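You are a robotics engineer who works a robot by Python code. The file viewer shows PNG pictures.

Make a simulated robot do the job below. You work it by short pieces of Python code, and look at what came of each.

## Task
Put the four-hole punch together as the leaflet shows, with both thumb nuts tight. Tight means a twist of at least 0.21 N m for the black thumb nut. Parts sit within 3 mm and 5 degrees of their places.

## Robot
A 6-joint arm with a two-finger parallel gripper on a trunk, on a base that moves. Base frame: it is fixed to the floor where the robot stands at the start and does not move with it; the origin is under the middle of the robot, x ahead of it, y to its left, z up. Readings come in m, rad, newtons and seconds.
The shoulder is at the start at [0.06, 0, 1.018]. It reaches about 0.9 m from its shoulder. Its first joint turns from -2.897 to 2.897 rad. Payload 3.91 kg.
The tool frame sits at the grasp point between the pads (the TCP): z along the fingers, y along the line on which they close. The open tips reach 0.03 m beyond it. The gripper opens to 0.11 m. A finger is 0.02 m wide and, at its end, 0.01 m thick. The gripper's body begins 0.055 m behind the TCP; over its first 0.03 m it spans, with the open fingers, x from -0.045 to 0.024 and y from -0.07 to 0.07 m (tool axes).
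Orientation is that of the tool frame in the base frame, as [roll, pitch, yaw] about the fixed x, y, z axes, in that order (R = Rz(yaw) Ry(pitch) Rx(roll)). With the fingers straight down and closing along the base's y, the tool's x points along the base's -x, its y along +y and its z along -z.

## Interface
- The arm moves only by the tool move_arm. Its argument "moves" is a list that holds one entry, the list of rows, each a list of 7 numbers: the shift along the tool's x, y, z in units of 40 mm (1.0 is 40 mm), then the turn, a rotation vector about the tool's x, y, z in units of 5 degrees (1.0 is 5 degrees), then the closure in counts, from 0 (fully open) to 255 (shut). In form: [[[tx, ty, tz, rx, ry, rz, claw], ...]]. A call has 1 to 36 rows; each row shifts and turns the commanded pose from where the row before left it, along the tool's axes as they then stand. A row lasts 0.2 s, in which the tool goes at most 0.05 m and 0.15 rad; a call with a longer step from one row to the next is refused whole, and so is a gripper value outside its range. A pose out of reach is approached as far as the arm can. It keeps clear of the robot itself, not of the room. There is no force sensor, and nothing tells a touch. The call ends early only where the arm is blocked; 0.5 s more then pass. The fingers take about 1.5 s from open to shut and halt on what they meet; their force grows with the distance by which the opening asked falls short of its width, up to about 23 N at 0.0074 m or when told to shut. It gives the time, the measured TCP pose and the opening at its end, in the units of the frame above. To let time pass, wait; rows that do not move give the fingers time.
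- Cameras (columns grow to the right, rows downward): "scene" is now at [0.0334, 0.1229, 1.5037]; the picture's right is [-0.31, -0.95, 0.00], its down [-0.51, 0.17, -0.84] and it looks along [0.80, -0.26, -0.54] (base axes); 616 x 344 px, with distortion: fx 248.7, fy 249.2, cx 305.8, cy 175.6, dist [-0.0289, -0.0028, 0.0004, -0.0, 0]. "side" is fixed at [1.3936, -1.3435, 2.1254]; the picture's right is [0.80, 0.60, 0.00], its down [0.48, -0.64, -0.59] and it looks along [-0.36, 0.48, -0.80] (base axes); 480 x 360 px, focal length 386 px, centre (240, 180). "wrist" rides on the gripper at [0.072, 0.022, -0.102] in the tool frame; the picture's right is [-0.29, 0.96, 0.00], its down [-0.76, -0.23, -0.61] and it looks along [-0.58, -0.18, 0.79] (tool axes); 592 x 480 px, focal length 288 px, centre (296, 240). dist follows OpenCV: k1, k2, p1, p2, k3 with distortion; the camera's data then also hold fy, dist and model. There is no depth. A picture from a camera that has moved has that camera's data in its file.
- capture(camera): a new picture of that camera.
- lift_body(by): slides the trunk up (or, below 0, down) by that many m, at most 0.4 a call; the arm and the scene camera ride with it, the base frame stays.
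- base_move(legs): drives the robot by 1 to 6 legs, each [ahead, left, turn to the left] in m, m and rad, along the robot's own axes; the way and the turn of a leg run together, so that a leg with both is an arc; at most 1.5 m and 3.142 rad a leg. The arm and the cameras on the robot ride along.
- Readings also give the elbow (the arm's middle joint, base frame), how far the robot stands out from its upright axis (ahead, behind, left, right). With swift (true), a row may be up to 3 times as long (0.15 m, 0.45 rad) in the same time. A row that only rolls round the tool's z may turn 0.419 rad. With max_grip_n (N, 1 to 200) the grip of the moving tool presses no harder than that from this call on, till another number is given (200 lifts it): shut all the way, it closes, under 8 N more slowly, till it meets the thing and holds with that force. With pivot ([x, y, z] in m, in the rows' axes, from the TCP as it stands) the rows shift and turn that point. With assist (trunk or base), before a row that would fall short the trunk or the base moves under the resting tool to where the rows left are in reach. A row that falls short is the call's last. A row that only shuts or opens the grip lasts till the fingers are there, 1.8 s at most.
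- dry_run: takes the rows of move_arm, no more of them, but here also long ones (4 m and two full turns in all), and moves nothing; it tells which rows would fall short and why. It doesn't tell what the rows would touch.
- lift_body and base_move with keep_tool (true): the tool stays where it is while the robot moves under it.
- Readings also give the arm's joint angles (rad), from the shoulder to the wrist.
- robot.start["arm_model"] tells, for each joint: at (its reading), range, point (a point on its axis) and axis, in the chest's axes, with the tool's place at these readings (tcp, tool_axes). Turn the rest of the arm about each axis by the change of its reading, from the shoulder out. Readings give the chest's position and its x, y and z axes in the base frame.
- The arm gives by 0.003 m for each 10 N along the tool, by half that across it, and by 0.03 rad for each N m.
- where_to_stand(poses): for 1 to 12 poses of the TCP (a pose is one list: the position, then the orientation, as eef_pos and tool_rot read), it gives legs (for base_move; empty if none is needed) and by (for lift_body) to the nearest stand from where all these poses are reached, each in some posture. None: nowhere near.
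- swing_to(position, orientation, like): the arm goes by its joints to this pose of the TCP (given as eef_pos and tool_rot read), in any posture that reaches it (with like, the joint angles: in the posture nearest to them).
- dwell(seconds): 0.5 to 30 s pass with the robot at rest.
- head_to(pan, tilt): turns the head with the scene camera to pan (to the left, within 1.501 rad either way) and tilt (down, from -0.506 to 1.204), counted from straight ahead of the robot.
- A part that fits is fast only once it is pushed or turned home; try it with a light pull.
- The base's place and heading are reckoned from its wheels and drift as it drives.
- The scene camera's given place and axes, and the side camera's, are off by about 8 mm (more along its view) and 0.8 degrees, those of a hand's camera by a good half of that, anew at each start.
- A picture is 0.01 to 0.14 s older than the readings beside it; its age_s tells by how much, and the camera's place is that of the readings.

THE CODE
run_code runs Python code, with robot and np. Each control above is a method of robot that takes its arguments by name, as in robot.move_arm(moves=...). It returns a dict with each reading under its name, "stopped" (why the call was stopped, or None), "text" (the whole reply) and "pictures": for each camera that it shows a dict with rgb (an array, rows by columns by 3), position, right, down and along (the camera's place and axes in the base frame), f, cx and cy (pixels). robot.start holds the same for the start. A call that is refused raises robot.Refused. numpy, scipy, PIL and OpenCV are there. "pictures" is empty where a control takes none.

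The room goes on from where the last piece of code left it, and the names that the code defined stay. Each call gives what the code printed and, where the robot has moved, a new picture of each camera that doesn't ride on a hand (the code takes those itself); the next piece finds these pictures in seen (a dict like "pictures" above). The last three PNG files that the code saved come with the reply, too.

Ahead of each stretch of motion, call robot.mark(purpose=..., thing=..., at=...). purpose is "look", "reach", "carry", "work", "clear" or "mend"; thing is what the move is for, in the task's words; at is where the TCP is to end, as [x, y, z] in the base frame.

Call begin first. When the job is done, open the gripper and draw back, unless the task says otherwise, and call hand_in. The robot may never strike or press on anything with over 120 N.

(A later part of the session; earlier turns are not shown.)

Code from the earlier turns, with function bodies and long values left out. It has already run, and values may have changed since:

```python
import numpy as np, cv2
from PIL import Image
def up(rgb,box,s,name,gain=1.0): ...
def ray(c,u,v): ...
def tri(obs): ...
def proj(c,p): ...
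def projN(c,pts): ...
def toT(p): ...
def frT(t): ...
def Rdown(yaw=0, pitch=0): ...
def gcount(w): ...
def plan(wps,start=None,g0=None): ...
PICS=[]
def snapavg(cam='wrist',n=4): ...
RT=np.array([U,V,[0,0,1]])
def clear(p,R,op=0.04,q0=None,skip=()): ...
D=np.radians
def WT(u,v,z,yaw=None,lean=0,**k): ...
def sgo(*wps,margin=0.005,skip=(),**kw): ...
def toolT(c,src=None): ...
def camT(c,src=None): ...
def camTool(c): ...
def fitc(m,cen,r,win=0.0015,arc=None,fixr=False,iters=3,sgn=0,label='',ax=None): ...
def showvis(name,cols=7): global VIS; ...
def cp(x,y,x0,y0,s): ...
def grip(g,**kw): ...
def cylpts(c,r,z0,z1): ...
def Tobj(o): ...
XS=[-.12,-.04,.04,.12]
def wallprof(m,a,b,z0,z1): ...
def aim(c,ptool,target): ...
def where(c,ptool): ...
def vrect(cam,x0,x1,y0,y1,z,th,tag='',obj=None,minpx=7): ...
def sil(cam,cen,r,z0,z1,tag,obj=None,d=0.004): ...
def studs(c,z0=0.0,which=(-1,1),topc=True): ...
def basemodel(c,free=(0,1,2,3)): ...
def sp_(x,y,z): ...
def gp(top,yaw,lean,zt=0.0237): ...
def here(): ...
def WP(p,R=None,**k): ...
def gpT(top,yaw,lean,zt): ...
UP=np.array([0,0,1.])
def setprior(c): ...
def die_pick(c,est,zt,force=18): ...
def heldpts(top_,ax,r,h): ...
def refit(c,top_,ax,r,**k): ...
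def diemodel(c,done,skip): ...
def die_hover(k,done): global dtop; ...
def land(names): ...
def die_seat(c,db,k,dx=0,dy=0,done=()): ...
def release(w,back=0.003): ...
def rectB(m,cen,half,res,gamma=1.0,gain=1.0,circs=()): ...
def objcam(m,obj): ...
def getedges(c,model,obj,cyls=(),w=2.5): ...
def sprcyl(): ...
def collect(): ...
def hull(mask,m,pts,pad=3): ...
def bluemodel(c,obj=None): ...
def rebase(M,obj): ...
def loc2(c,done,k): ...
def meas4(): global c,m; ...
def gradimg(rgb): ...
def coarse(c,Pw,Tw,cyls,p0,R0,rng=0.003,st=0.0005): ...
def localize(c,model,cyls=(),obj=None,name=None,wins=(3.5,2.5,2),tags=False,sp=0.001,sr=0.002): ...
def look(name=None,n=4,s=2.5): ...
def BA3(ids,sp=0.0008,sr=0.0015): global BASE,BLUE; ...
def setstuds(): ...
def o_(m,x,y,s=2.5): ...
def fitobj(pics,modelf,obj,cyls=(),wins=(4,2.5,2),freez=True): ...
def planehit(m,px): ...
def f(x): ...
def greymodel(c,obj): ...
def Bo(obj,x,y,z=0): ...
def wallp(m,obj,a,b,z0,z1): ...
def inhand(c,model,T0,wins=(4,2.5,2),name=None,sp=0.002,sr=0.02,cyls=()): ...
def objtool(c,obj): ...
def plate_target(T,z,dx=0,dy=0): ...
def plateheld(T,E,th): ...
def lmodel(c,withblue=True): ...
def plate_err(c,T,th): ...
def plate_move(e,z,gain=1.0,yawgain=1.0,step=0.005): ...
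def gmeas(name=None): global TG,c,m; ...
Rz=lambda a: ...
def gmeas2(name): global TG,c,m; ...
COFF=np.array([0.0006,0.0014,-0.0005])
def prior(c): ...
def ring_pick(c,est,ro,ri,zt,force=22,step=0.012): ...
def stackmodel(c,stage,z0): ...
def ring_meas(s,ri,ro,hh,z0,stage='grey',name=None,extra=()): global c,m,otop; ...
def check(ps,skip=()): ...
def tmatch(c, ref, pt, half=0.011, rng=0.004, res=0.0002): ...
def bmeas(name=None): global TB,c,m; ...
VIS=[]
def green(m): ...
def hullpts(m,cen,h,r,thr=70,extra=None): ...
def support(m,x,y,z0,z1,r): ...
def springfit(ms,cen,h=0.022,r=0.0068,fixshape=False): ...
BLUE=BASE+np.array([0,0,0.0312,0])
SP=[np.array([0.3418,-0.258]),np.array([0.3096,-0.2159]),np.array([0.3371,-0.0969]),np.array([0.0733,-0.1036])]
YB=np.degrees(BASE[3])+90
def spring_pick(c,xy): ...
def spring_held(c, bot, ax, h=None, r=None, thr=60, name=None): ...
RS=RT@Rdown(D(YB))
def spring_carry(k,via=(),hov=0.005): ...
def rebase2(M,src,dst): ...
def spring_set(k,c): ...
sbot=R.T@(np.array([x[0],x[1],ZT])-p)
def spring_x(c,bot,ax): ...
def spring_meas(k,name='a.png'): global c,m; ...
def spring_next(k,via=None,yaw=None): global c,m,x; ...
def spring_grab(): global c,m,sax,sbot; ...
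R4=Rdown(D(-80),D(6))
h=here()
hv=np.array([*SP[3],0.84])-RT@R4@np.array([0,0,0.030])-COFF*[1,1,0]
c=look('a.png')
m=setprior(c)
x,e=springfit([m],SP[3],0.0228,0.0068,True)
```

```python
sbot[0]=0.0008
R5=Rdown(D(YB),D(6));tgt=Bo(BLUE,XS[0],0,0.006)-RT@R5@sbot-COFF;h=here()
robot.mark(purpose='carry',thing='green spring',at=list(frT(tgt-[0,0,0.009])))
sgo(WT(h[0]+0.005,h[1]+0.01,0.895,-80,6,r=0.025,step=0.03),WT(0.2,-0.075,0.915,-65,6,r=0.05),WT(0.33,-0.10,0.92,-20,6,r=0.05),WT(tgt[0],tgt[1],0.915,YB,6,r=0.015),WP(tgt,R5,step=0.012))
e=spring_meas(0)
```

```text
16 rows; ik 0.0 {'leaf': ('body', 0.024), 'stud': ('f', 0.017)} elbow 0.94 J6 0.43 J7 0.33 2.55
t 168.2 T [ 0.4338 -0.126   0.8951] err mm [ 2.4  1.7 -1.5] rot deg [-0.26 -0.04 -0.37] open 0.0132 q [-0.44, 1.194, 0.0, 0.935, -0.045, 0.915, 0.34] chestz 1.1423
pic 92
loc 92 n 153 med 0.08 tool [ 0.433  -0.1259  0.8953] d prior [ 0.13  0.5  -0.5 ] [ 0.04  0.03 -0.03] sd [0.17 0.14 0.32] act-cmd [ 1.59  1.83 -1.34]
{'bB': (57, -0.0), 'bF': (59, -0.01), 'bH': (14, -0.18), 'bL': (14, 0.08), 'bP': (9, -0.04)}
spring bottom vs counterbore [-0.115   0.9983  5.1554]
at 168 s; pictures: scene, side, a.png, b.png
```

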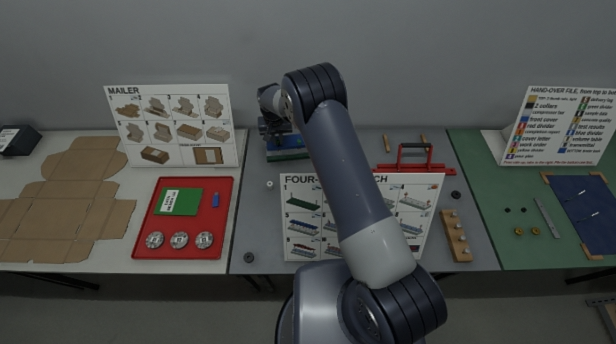

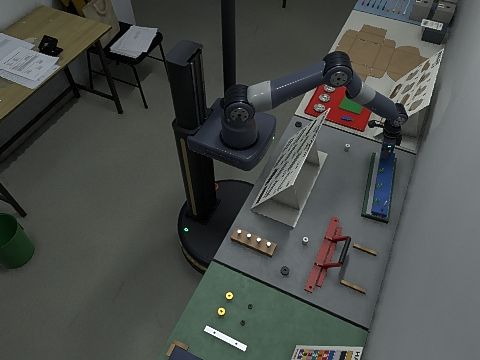

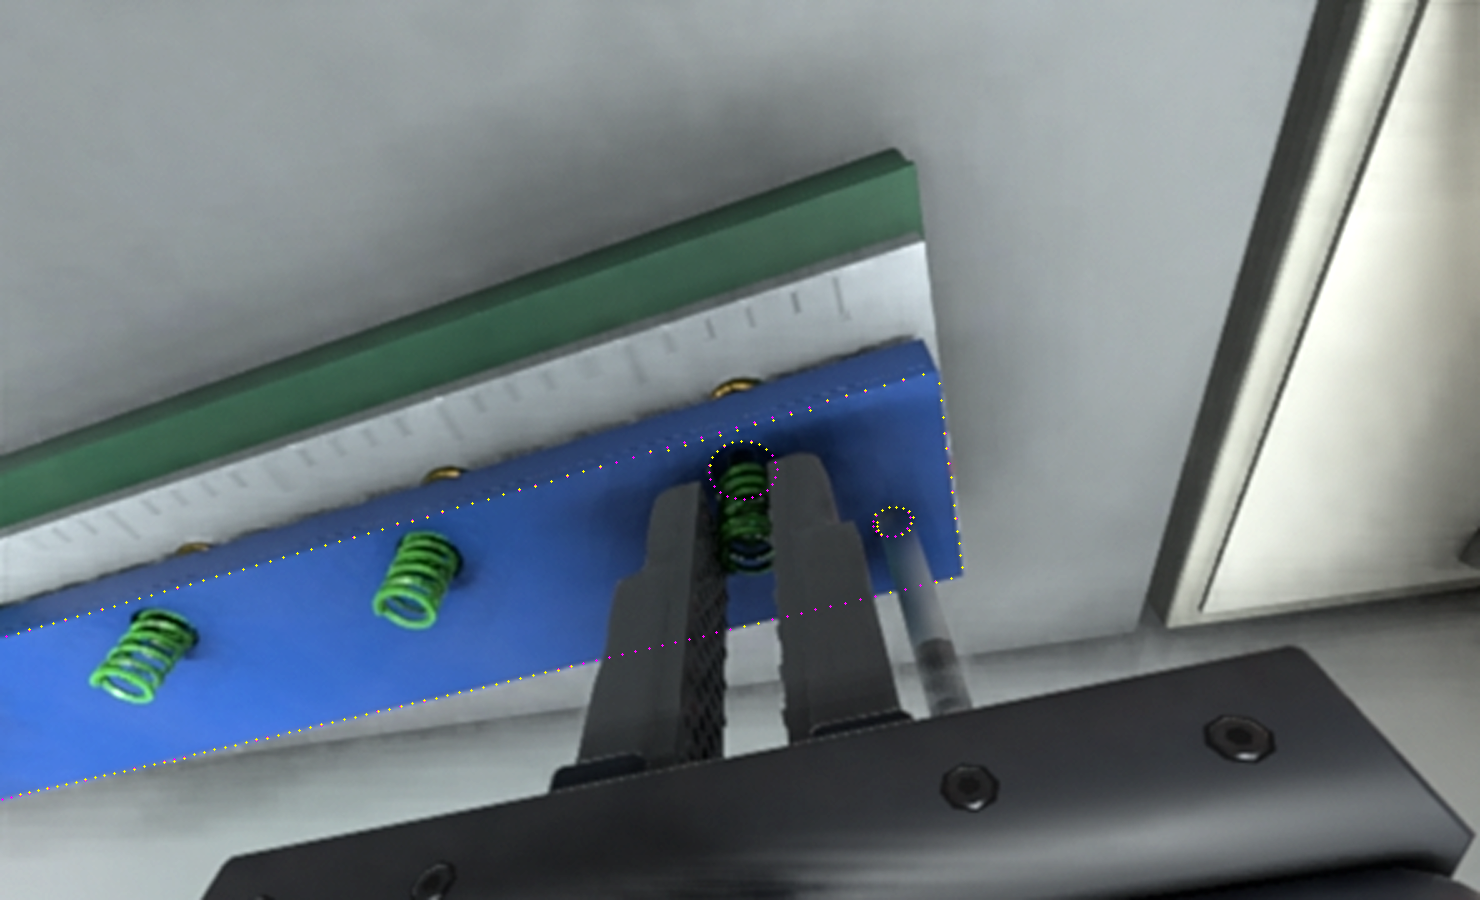

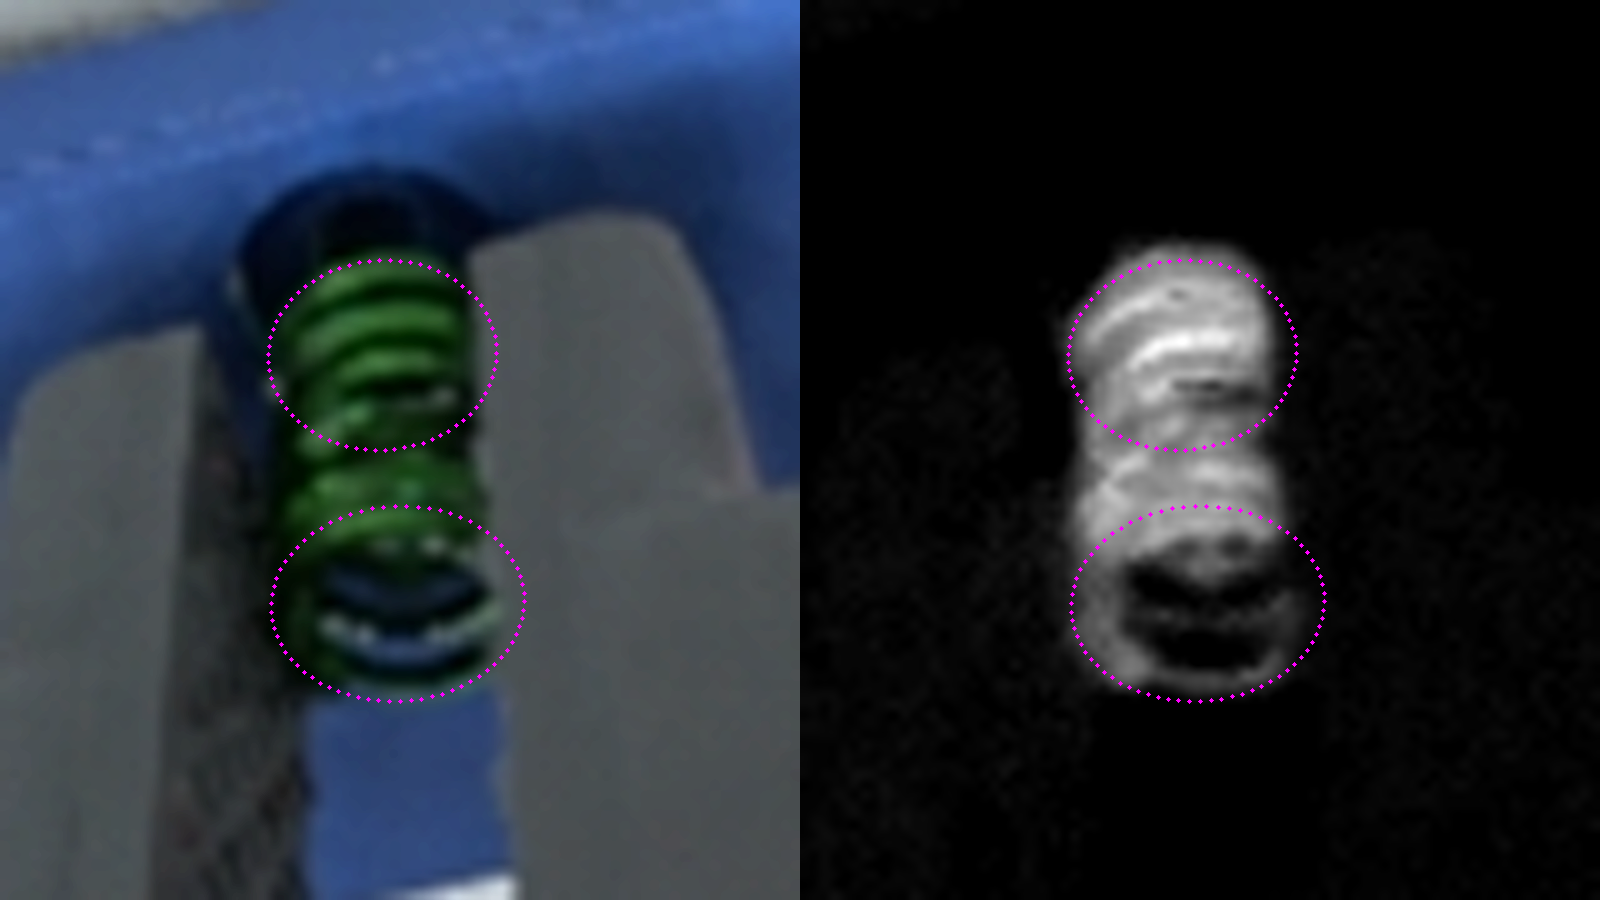

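```python
sbot[0]=0.0014
c,e=spring_set(0,c)
sc=snapavg('scene',6);sd=snapavg('side',6)
up(sc['rgb'],(420,180,500,275),10,'a.png',1.5);up(sd['rgb'],(220,215,300,285),12,'c.png',1.3)
```

```text
move [-0.3822 -0.1709 -8.2933]
4 rows; ik 0.0 {'stud': ('f', 0.017)} elbow 0.95 J6 0.89 J7 0.33 0.33
t 169.2 T [ 0.4313 -0.1266  0.8868] err mm [ 0.3  1.2 -1.5] rot deg [-0.26 -0.04 -0.37] open 0.0132 q [-0.44, 1.208, 0.0, 0.935, -0.045, 0.901, 0.342] chestz 1.1423
pic 93
loc 93 n 187 med 0.15 tool [ 0.4324 -0.1257  0.8871] d prior [ 0.58  0.94 -0.42] [ 0.07 -0.07  0.05] sd [0.14 0.12 0.18] act-cmd [ 1.36  2.08 -1.22]
seated? [-0.441  -0.1303 -3.0706]
pic 94
pic 95
at 169 s; pictures: scene, side, b.png, a.png, c.png
```

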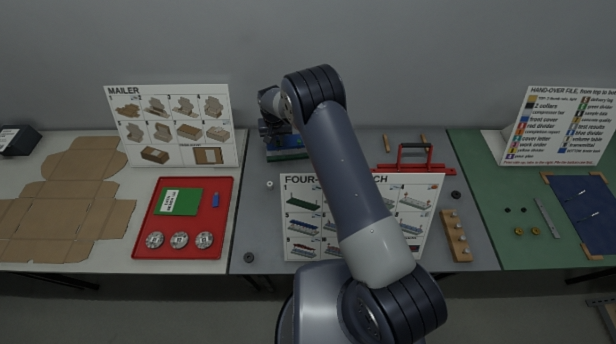

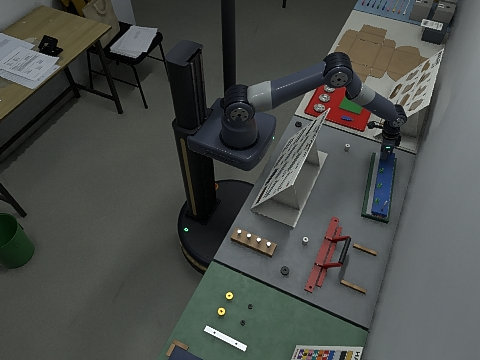

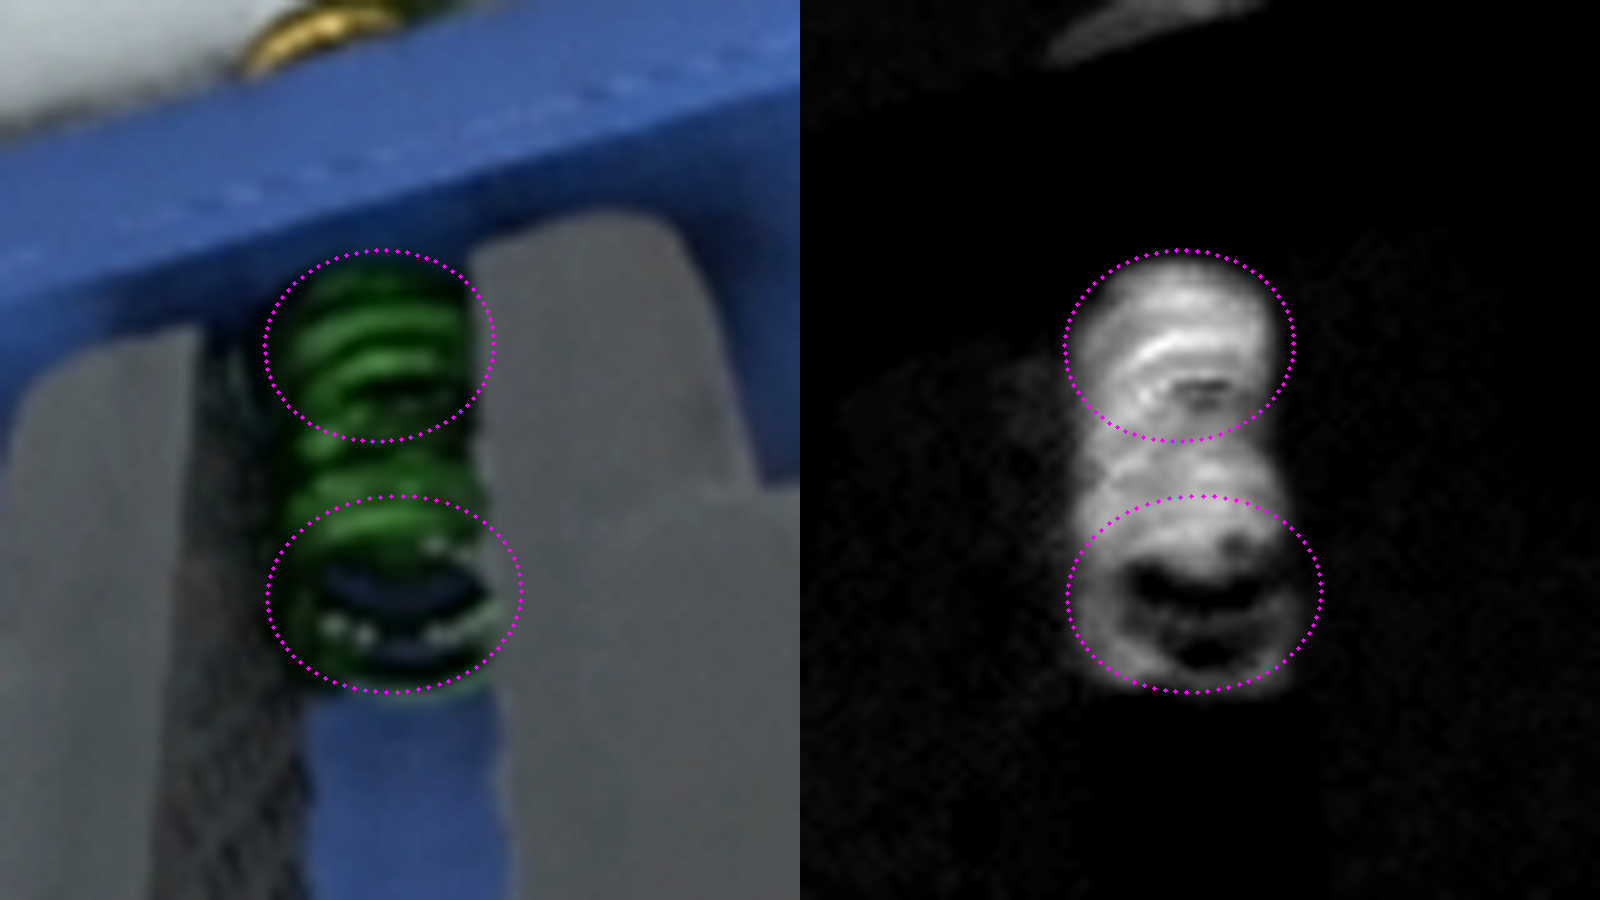

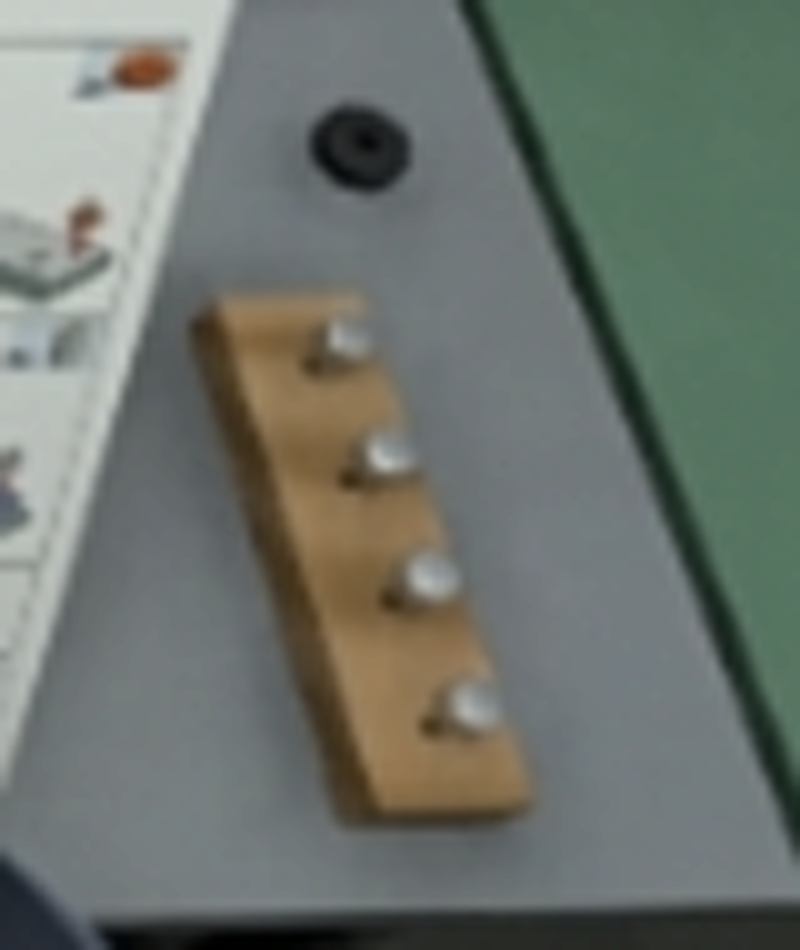

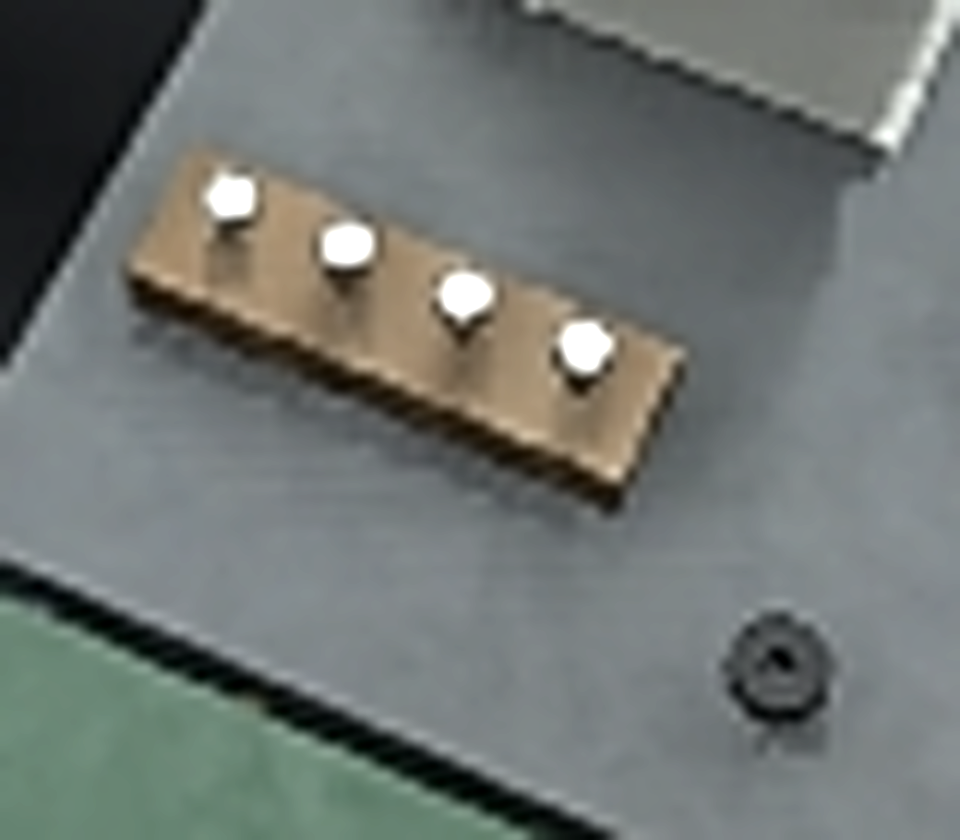

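```python
def toTcam(c):
    d=dict(c);d['position']=toT(np.array(c['position']))
    for k in('right','down','along'):d[k]=RT@np.array(c[k])
    return d
scT=toTcam(sc);sdT=toTcam(sd)
a_=[cp(*p,420,180,10) for p in((475,705),(431,573),(390,452),(351,338))]
b_=[cp(*p,220,215,12) for p in((231,197),(347,245),(465,295),(585,347))]
for a,b in zip(a_,b_):print(tri([(scT,*a),(sdT,*b)]))
print('nut2',tri([(scT,*cp(365,143,420,180,10)),(sdT,*cp(780,660,220,215,12))]))
print('W1 check',proj(scT,[0.2775,-0.104,0.8326]),proj(sdT,[0.2775,-0.104,0.8326]))
up(sc['rgb'],(255,170,285,200),10,'b.png',1.2);up(sd['rgb'],(335,135,365,165),10,'c.png',1.2)
up(PICS[1]['rgb'],(0,70,160,220),8,'a.png',1.2)
print([ (c_['id'],np.round(proj(camT(c_),[0.16,-0.70,0.85]))) for c_ in PICS if c_['cam']=='wrist' and (np.array([0.16,-0.70,0.85])-camT(c_)['position'])@camT(c_)['along']>0 and 0<proj(camT(c_),[0.16,-0.70,0.85])[0]<592 and 0<proj(camT(c_),[0.16,-0.70,0.85])[1]<400])
```

```text
(array([ 0.0431, -0.7193,  0.843 ]), [np.float64(0.0011700604857448895), np.float64(0.001170060485744853)])
(array([ 0.0837, -0.719 ,  0.8436]), [np.float64(0.0006369731364688923), np.float64(0.0006369731364688658)])
(array([ 0.1238, -0.7189,  0.8432]), [np.float64(0.0007507557110501053), np.float64(0.0007507557110500168)])
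(array([ 0.164 , -0.719 ,  0.8425]), [np.float64(0.0010216227752658821), np.float64(0.0010216227752658288)])
nut2 (array([ 0.2545, -0.7718,  0.8074]), [np.float64(0.0004103928900703562), np.float64(0.0004103928900704408)])
W1 check [270.5432 184.037 ] [345.1815 142.9678]
[(0, array([100., 165.])), (1, array([100., 165.]))]
at 169 s; pictures: b.png, c.png, a.png
```

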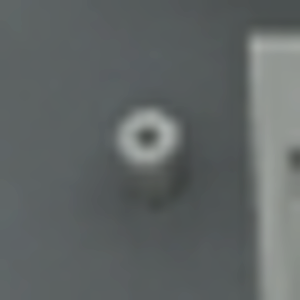

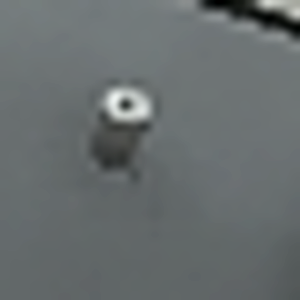

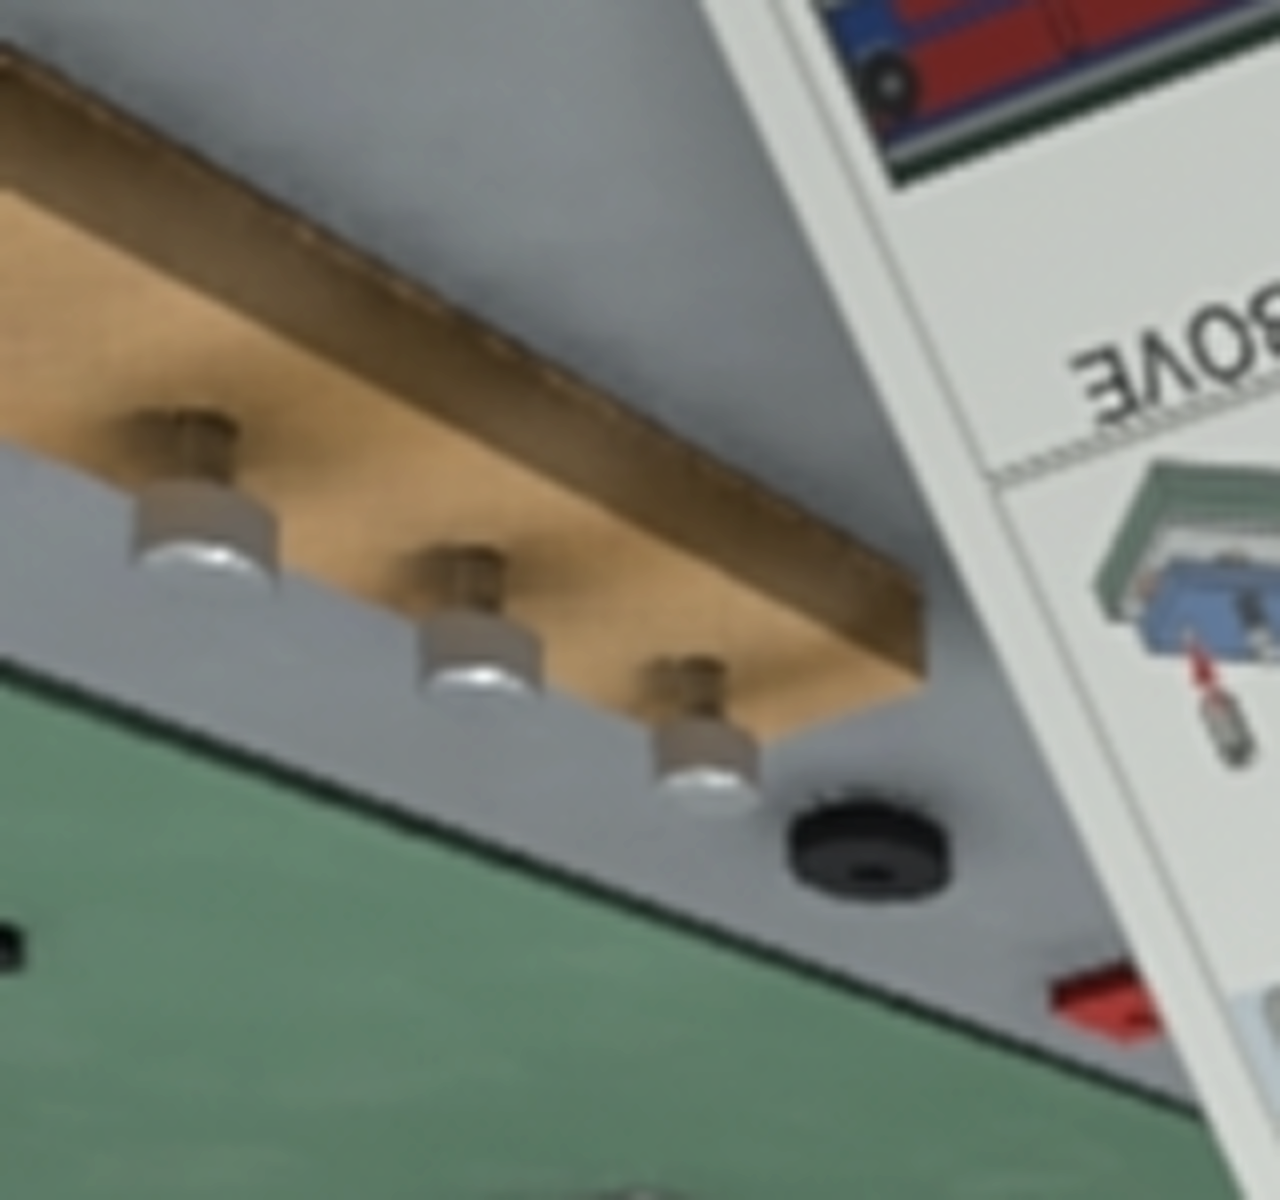

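```python
m1=camT(PICS[1])
dsc=np.array(cp(147,136,255,170,10))-proj(scT,[0.2775,-0.104,0.8326]);dsd=np.array(cp(125,104,335,135,10))-proj(sdT,[0.2775,-0.104,0.8326]);print(dsc,dsd)
w_=[None]+[cp(*p,0,70,8) for p in((205,575),(481,695),(708,792))]
for a,b,w in zip(a_,b_,w_):
    o=[(scT,*(a-dsc)),(sdT,*(b-dsd))];print(tri(o)[0], tri(o+[(m1,*w)]) if w else '', tri(o[1:]+[(m1,*w)]) if w else '')
print('nut2',tri([(sdT,*(cp(780,660,220,215,12)-dsd)),(m1,*cp(872,872,0,70,8))]))
# heights on pin 2
for nm,py in(('top',575),('head bottom (centre)',508),('block top',425)):
    o,d=ray(m1,*cp(205,py,0,70,8));P=np.array([0.088,-0.709]);t=(P-o[:2])@d[:2]/(d[:2]@d[:2]);print(nm,o+t*d, 'mm/px',t/m1['f']*(d@m1['along']))
```

```text
[-1.2932 -0.887 ] [1.8685 1.9822]
[ 0.0366 -0.718   0.8509]  
[ 0.0769 -0.7177  0.8513] (array([ 0.077 , -0.7177,  0.8515]), [np.float64(0.0007613134862557652), np.float64(0.0009340200206831013), np.float64(0.00020658906613152175)]) (array([ 0.0767, -0.7179,  0.8516]), [np.float64(0.0005561000475771188), np.float64(0.0005561000475772372)])
[ 0.1167 -0.7176  0.8509] (array([ 0.1168, -0.7176,  0.8513]), [np.float64(0.0004407324074464432), np.float64(0.0006154742286447197), np.float64(0.0003259282313788757)]) (array([ 0.1167, -0.7179,  0.8514]), [np.float64(0.00042577599775342836), np.float64(0.0004257759977534793)])
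[ 0.1566 -0.7178  0.85  ] (array([ 0.1568, -0.7177,  0.8506]), [np.float64(0.0005175714770470144), np.float64(0.00037683118092062565), np.float64(0.0006991618083053501)]) (array([ 0.1571, -0.7179,  0.8509]), [np.float64(0.00045265171502345807), np.float64(0.0004526517150235115)])
nut2 (array([ 0.2463, -0.7709,  0.8152]), [np.float64(0.0006260487318359212), np.float64(0.0006260487318359252)])
top [ 0.0766 -0.7169  0.8521] mm/px 0.0011650109197542944
head bottom (centre) [ 0.0766 -0.7169  0.8411] mm/px 0.001172846606293716
block top [ 0.0765 -0.717   0.8272] mm/px 0.0011827008086140428
at 169 s; pictures: none, as the robot has not moved
```

```python
PN=[np.array([u_,-0.7177]) for u_ in(0.1568,0.1168,0.0768,0.0368)];PZ=0.8515
def topins(k,z=0.900):
    h=here()
    return [WT(h[0],h[1],h[2]+0.035,r=0.012,step=0.025),WT(0.37,min(h[1]-0.12,-0.40),0.94,YB,r=0.08),WT(0.30,-0.66,0.94,YB,r=0.07),WT(PN[k][0]+0.02,PN[k][1],0.93,YB,r=0.02),WT(*(PN[k]-COFF[:2]),z,YB)]
ps=plan(topins(0));check(ps)
for k in range(4):print(clear(frT([*PN[k],0.872]),Rdown(D(YB)),0.03))
```

```text
19 rows; ik 0.0 {'leaf': ('cam', 0.03), 'stud': ('f', 0.017)} elbow 0.95 J6 0.63 J7 -1.0 0.33
(array([ 0.8701,  0.9601,  0.    ,  1.6095, -0.0002,  0.572 , -0.9999]), np.float64(6.880230748667289e-09), {'leaf': ('body2', 0.07), 'mailer': ('upper', 0.671), 'wall': ('wrist', 0.369), 'stud': ('body2', 0.398), 'handle': ('body', 0.212)})
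(array([ 0.944 ,  0.9293,  0.    ,  1.6978, -0.0003,  0.5144, -1.0738]), np.float64(1.1707067738991303e-14), {'leaf': ('body2', 0.065), 'mailer': ('upper', 0.671), 'wall': ('wrist', 0.409), 'stud': ('body', 0.429), 'handle': ('body', 0.25)})
(array([ 1.0268,  0.9042,  0.    ,  1.7747, -0.0003,  0.4626, -1.1566]), np.float64(6.663840108033554e-13), {'leaf': ('body2', 0.063), 'mailer': ('upper', 0.671), 'wall': ('wrist', 0.45), 'stud': ('body', 0.461), 'handle': ('body', 0.29)})
(array([ 1.1189,  0.8845,  0.    ,  1.8395, -0.0003,  0.4175, -1.2487]), np.float64(1.732949361922434e-11), {'leaf': ('body', 0.07), 'mailer': ('upper', 0.671), 'wall': ('wrist', 0.491), 'stud': ('body', 0.495), 'handle': ('body', 0.329)})
at 169 s; pictures: none, as the robot has not moved
```

```python
robot.mark(purpose='clear',thing='green spring',at=list(frT(here()+[0,0,0.035])))
grip(gcount(0.030),quiet=True)
c=look();up(c['rgb'],(240,140,370,260),5,'b.png',1.6)
robot.mark(purpose='reach',thing='steel pin',at=list(frT([*PN[0],0.872])))
sgo(*topins(0))
c=look('a.png');m=setprior(c)
```

```text
pic 96
19 rows; ik 0.0 {'leaf': ('cam', 0.03), 'stud': ('f', 0.013)} elbow 0.95 J6 0.63 J7 -1.0 0.33
t 174.9 T [ 0.1548 -0.7171  0.9002] err mm [-1.4  2.   0.2] rot deg [ 0.09  0.03 -0.06] open 0.0298 q [0.871, 0.887, 0.0, 1.63, 0.002, 0.627, -1.002] chestz 1.1428
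pic 97
at 175 s; pictures: scene, side, b.png, a.png
```

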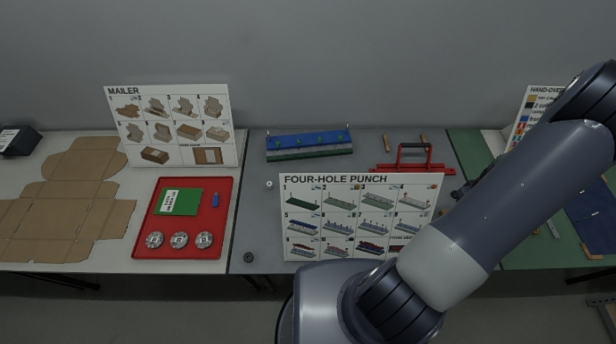

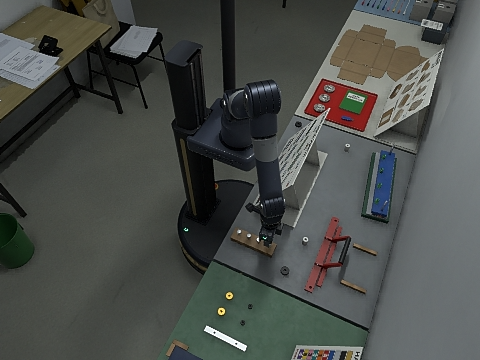

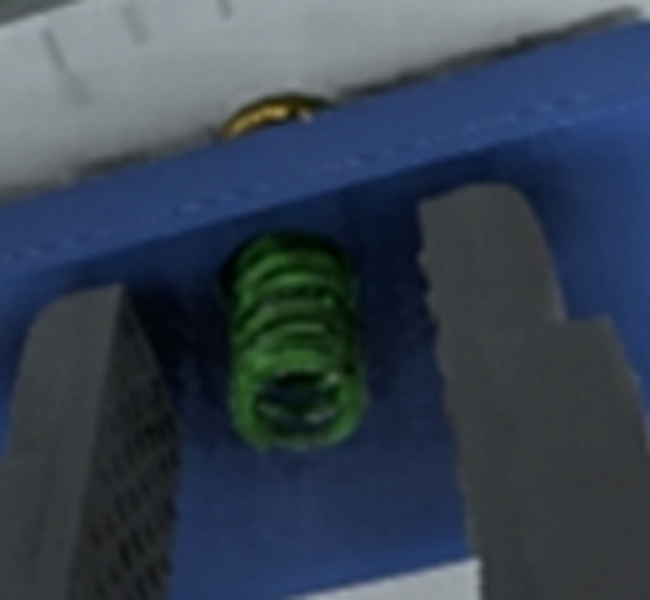

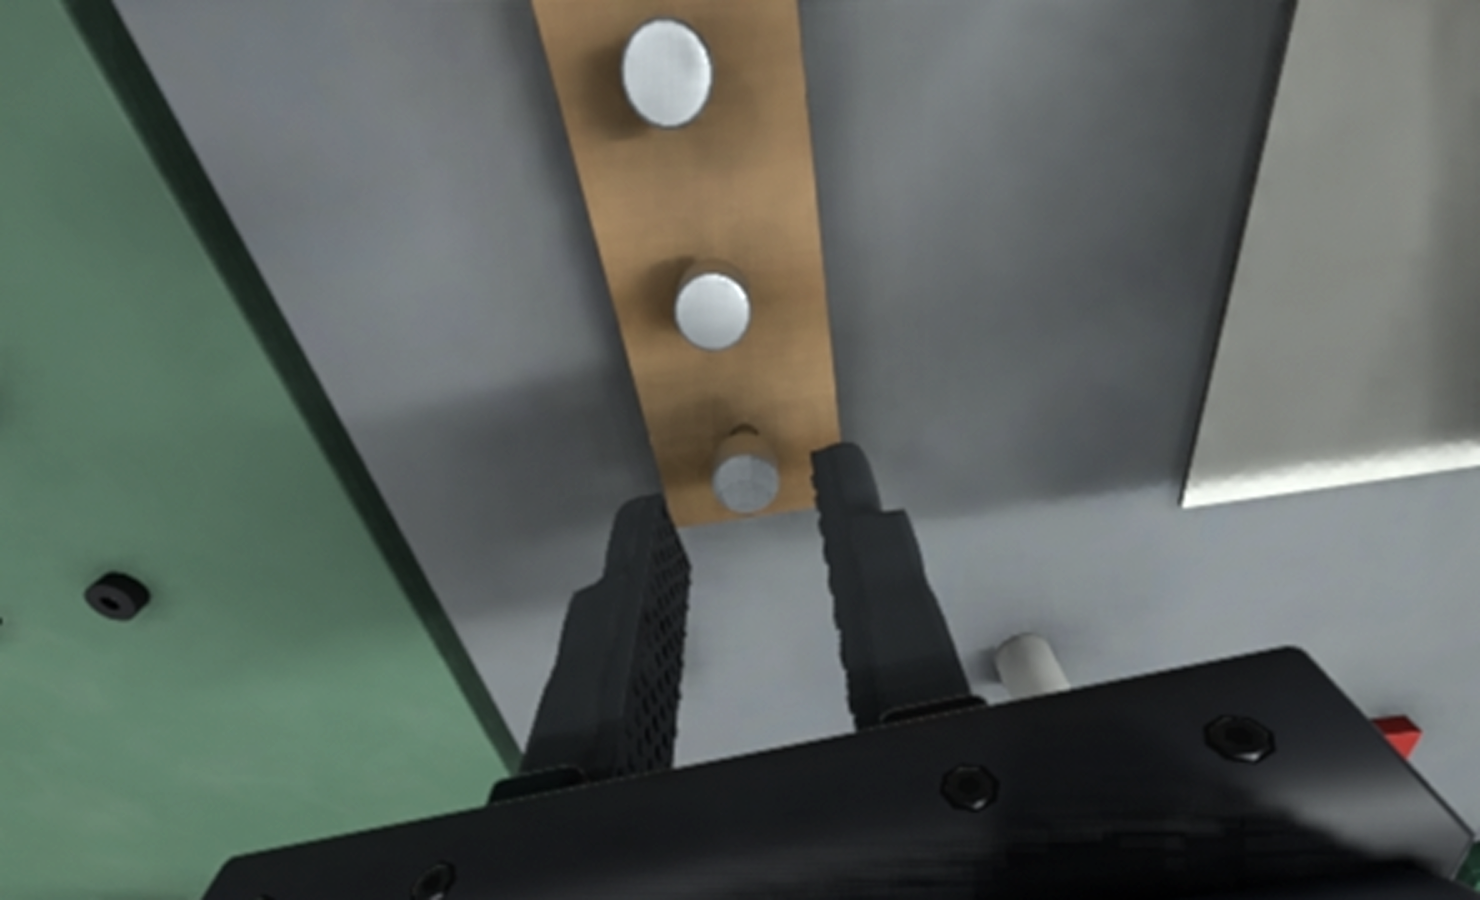

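```python
print(toolT(c)[0])
for z in (0.8505,0.8515,0.8525):
    r_=[fitc(m,[*PN[k],z],0.0075,win=.0025,label=str(k)) for k in range(3)]
    print(z,[ (x[0][:2].round(4),round(float(x[1]),5)) for x in r_],np.linalg.norm(r_[0][0]-r_[1][0]),np.linalg.norm(r_[1][0]-r_[2][0]))
VIS=VIS[-3:];showvis('b.png')
up(c['rgb'],(255,90,345,220),8,'a.png',1.5)
```

```text
[ 0.1558 -0.7174  0.9   ]
0.8505 [(array([ 0.16  , -0.7181]), 0.00767), (array([ 0.12  , -0.7187]), 0.00735), (array([ 0.0802, -0.7193]), 0.00729)] 0.04007912856971609 0.03975990030389704
0.8515 [(array([ 0.1595, -0.718 ]), 0.00762), (array([ 0.1197, -0.7186]), 0.0073), (array([ 0.0802, -0.7192]), 0.00725)] 0.03981542127080738 0.039498197682073195
0.8525 [(array([ 0.159 , -0.7179]), 0.00757), (array([ 0.1194, -0.7185]), 0.00725), (array([ 0.0802, -0.7191]), 0.0072)] 0.039551883849372554 0.03923654646572217
at 175 s; pictures: b.png, a.png
```

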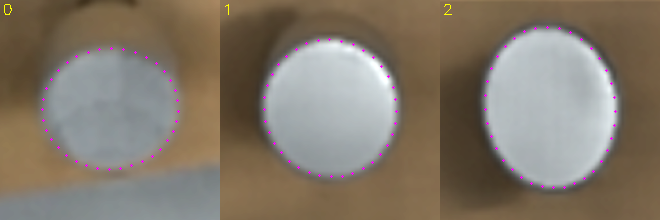

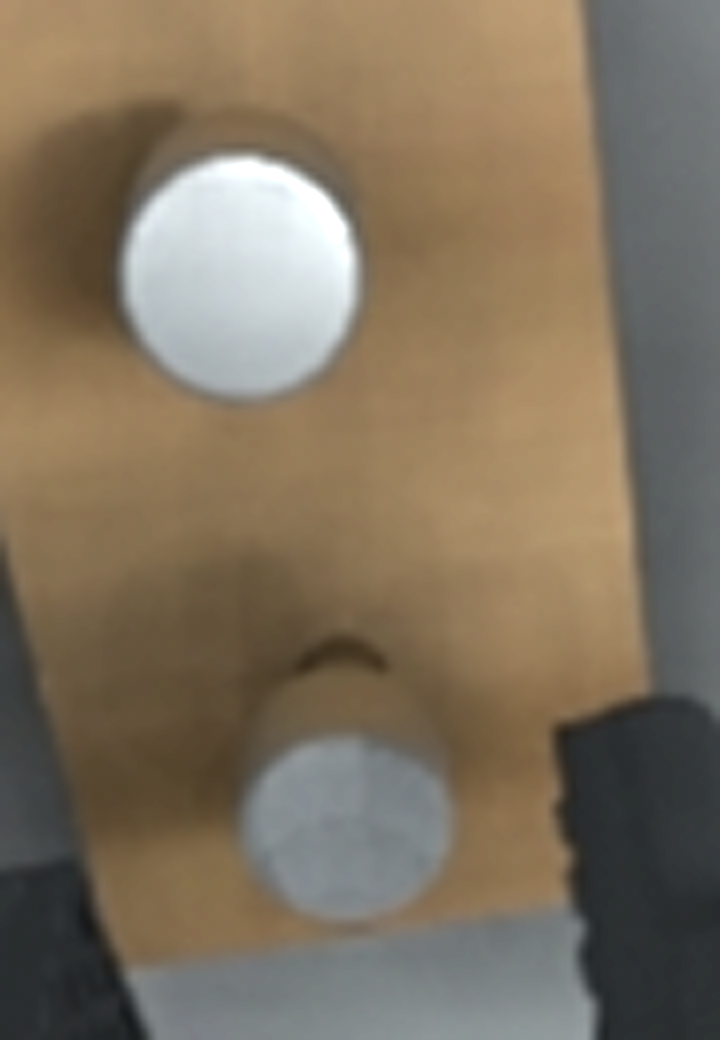

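```python
PZ=0.8503;PR=0.0075
b0=[fitc(m,[*PN[k],PZ],PR,win=.003,label=str(k))[0] for k in range(1)][0];b0=fitc(m,[0.16,-0.7181,PZ],PR,win=.001)[0];print(b0)
PN=[np.array([0.1601-0.04*k,-0.7181-0.0006*k]) for k in range(4)]
tg=aim(c,[0,0,0.0212],b0);print(tg)
sgo(WP(tg,step=0.012))
c=look();m=setprior(c);p,R=toolT(c);b1=fitc(m,b0,PR,win=.0015,label='pre')[0];print('head in tool frame before closing',R.T@(b1-p))
print([fitc(m,[*PN[k],PZ],PR,win=.002,label=str(k))[:2] for k in (1,2)])
showvis('b.png');up(c['rgb'],(240,90,370,260),6,'a.png',1.6)
```

```text
[ 0.1602 -0.7181  0.8503]
[ 0.1606 -0.7198  0.8715]
3 rows; ik 0.0 {} elbow 1.6 J6 0.58 J7 -1.0 -1.0
t 175.9 T [ 0.1594 -0.7175  0.8717] err mm [-1.2  2.3  0.2] rot deg [ 0.09  0.03 -0.06] open 0.0298 q [0.862, 0.963, 0.0, 1.602, 0.002, 0.576, -0.993] chestz 1.1428
pic 98
head in tool frame before closing [ 0.001  -0.0005  0.021 ]
[(array([ 0.1192, -0.7192,  0.8503]), np.float64(0.007375352841768946)), (array([ 0.079 , -0.7198,  0.8503]), np.float64(0.00739046120494514))]
at 176 s; pictures: scene, side, b.png, a.png
```

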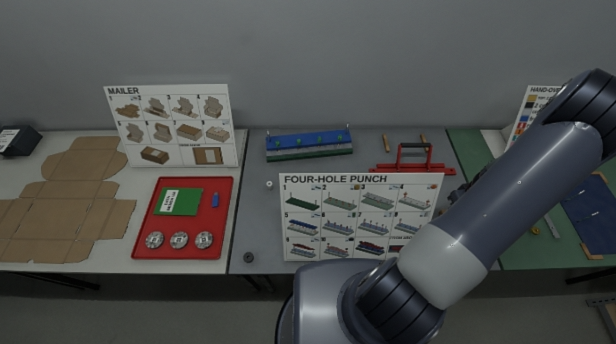

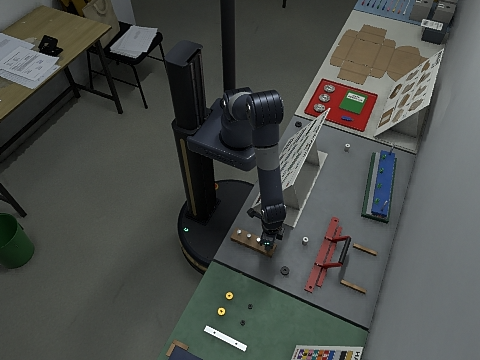

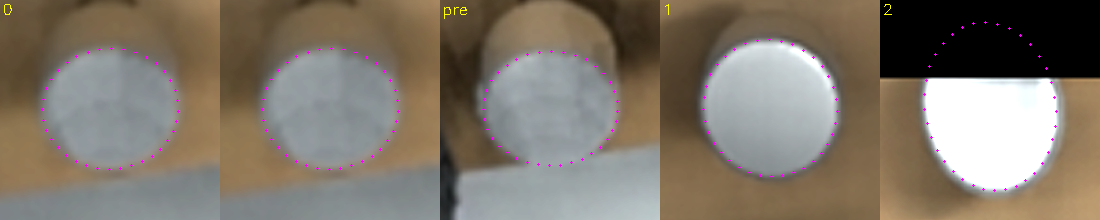

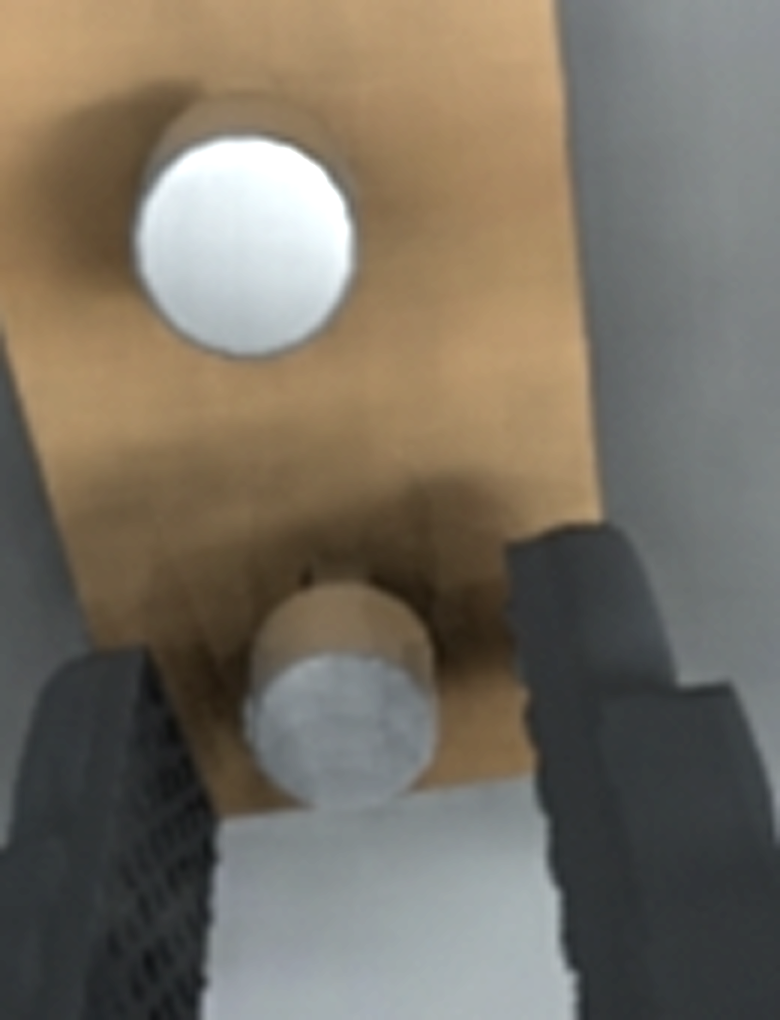

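```python
grip(255,max_grip_n=14)
c=look();m=setprior(c);p,R=toolT(c)
r1=fitc(m,[*PN[1],PZ],PR,win=.002,label='1');print(r1[:2])
b2=fitc(m,b1,PR,win=.0012,label='held',fixr=True)[0];ptop=R.T@(b2-p);pax=R.T@UP;print('held',ptop,pax)
showvis('b.png');up(c['rgb'],(240,90,370,260),6,'a.png',1.6)
```

```text
t 177.2 T [ 0.1596 -0.7179  0.8717] err mm [-1.   1.9  0.2] rot deg [-0.16  0.19 -0.06] open 0.015 q [0.859, 0.963, 0.0, 1.602, -0.007, 0.574, -0.983] chestz 1.1428
pic 99
(array([ 0.1194, -0.7194,  0.8503]), np.float64(0.007355464355274827))
held [0.0008 0.0003 0.021 ] [ 0.0039 -0.0022 -1.    ]
at 177 s; pictures: scene, side, b.png, a.png
```

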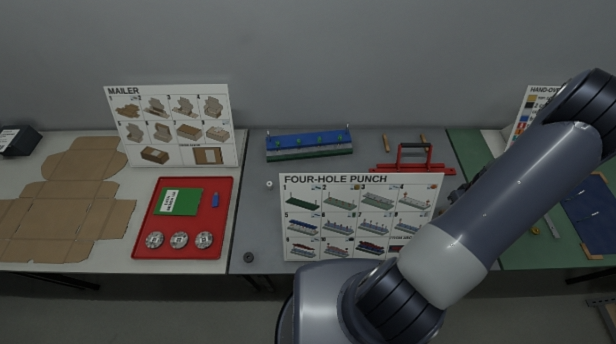

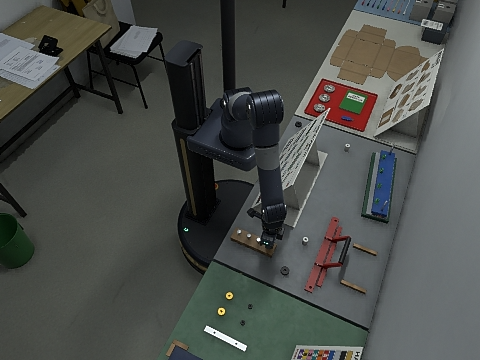

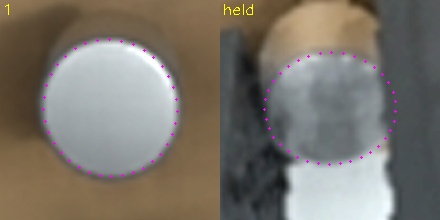

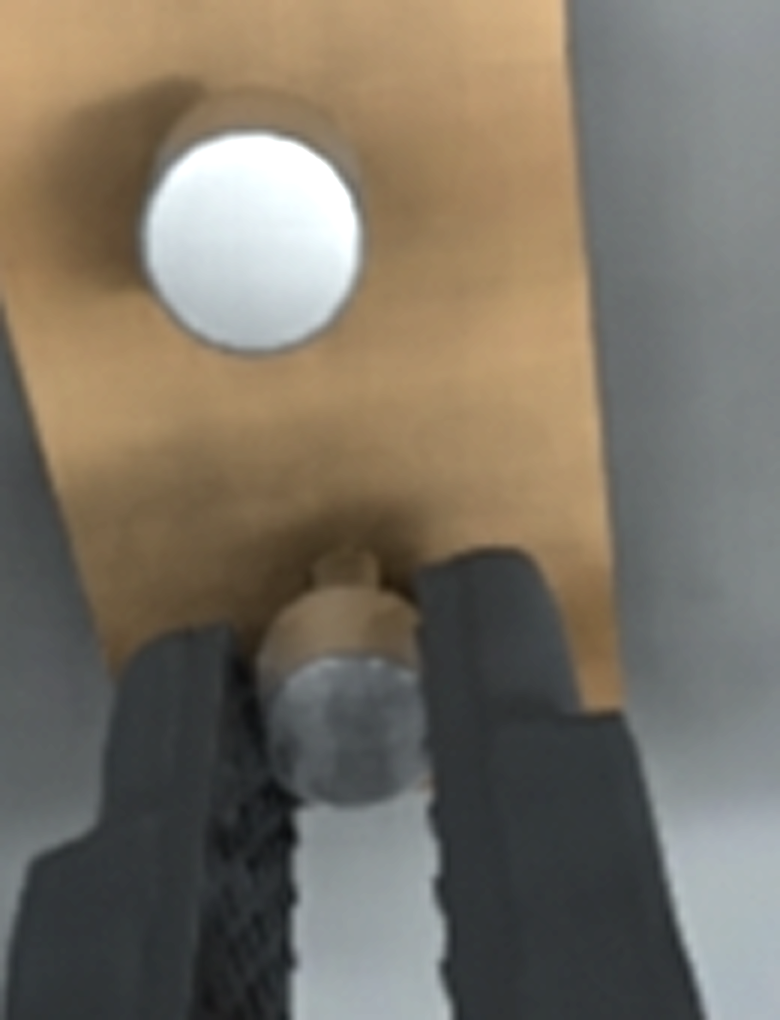

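```python
PL=0.050;ptop[1]=0.0
def pin_carry(k,hov=0.0245):
    h=here();ptip=ptop-pax*PL
    tgt=Bo(BLUE,XS[k],0,hov)-RS@ptip-COFF
    robot.mark(purpose='carry',thing='steel pin',at=list(frT(tgt-[0,0,0.043])))
    via=[WT(0.385,-0.42,0.957,YB,r=0.08)] if k<3 else []
    sgo(WT(h[0],h[1],h[2]+0.034,r=0.004,step=0.015),WT(h[0],h[1],0.945,r=0.02,step=0.03),WT(0.315,-0.665,0.955,YB,r=0.07),*via,WT(tgt[0]-0.004,tgt[1]-0.004,0.957,YB,r=0.008),WP(tgt,step=0.012))
def bluem(c):return [x for x in bluemodel(c) if x[2]!='bP']
def sprcyls(done=()):
    return [cylpts(Bo(BLUE,XS[k],0)[:2],0.009,BLUE[2]-0.002,BLUE[2]+(0.033 if k in done else 0.022)) for k in range(4)]
def pin_meas(k,done=(),name='a.png'):
    global c,m
    c=look();c['held']=heldpts(ptop,pax,0.009,0.011)+heldpts(ptop,pax,0.004,PL);c['ref']=prior(c)
    m=localize(c,bluem(c),sprcyls(done),obj=BLUE,name=name,tags=True)
    Ro,to=Tobj(BLUE);e=Ro.T@(where(c,ptop-pax*PL)-to)-[XS[k],0,0];print('pin tip vs hole',e*1e3);return e
def pin_vis(c,name='b.png',k=None,gain=1.8):
    mt=camTool(c);x0,y0,x1,y1=255,135,340,235;s=10
    im=np.clip(cv2.resize(np.ascontiguousarray(c['rgb'][y0:y1,x0:x1]),None,fx=s,fy=s,interpolation=cv2.INTER_CUBIC)*gain,0,255).astype(np.uint8);im2=im.copy()
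    a=np.arange(48)*np.pi/24;e1=np.cross([0,1,0],-pax);e1/=np.linalg.norm(e1);e2=np.cross(-pax,e1)
    for d,r in((0,.0075),(0.01,.008),(PL,.003)):
        for x,y in zip(*projN(mt,ptop-pax*d+r*(np.cos(a)[:,None]*e1+np.sin(a)[:,None]*e2))):cv2.circle(im2,(int((x-x0+.5)*s),int((y-y0+.5)*s)),2,(255,0,255),-1)
    if k is not None:
        for d,r in((0,.0077),(0.0188,.0063)):
            for x,y in zip(*projN(camT(c),Bo(BLUE,XS[k],0,d)+r*np.c_[np.cos(a),np.sin(a),0*a])):cv2.circle(im2,(int((x-x0+.5)*s),int((y-y0+.5)*s)),2,(255,255,0),-1)
    Image.fromarray(np.hstack([im,im2])).save(name)
pin_carry(0);e=pin_meas(0);pin_vis(c,k=0)
```

```text
21 rows; ik 0.0 {'leaf': ('cam', 0.043), 'stud': ('f', 0.016)} elbow 0.82 J6 0.59 J7 -1.0 0.3
t 182.4 T [ 0.4377 -0.1261  0.9463] err mm [ 2.4  1.2 -1. ] rot deg [-0.21  0.17 -0.06] open 0.015 q [-0.426, 1.173, 0.0, 0.805, -0.002, 1.168, 0.298] chestz 1.1424
pic 100
loc 100 n 151 med 0.08 tool [ 0.4372 -0.1255  0.9449] d prior [ 0.21  0.64 -1.3 ] [ 0.11 -0.01  0.06] sd [0.19 0.23 0.37] act-cmd [ 1.92  1.85 -2.39]
{'bB': (58, 0.03), 'bF': (45, 0.05), 'bH': (27, -0.38), 'bL': (14, 0.01), 'bR': (7, 0.01)}
pin tip vs hole [-0.146   1.14   22.6162]
at 182 s; pictures: scene, side, a.png, b.png
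```

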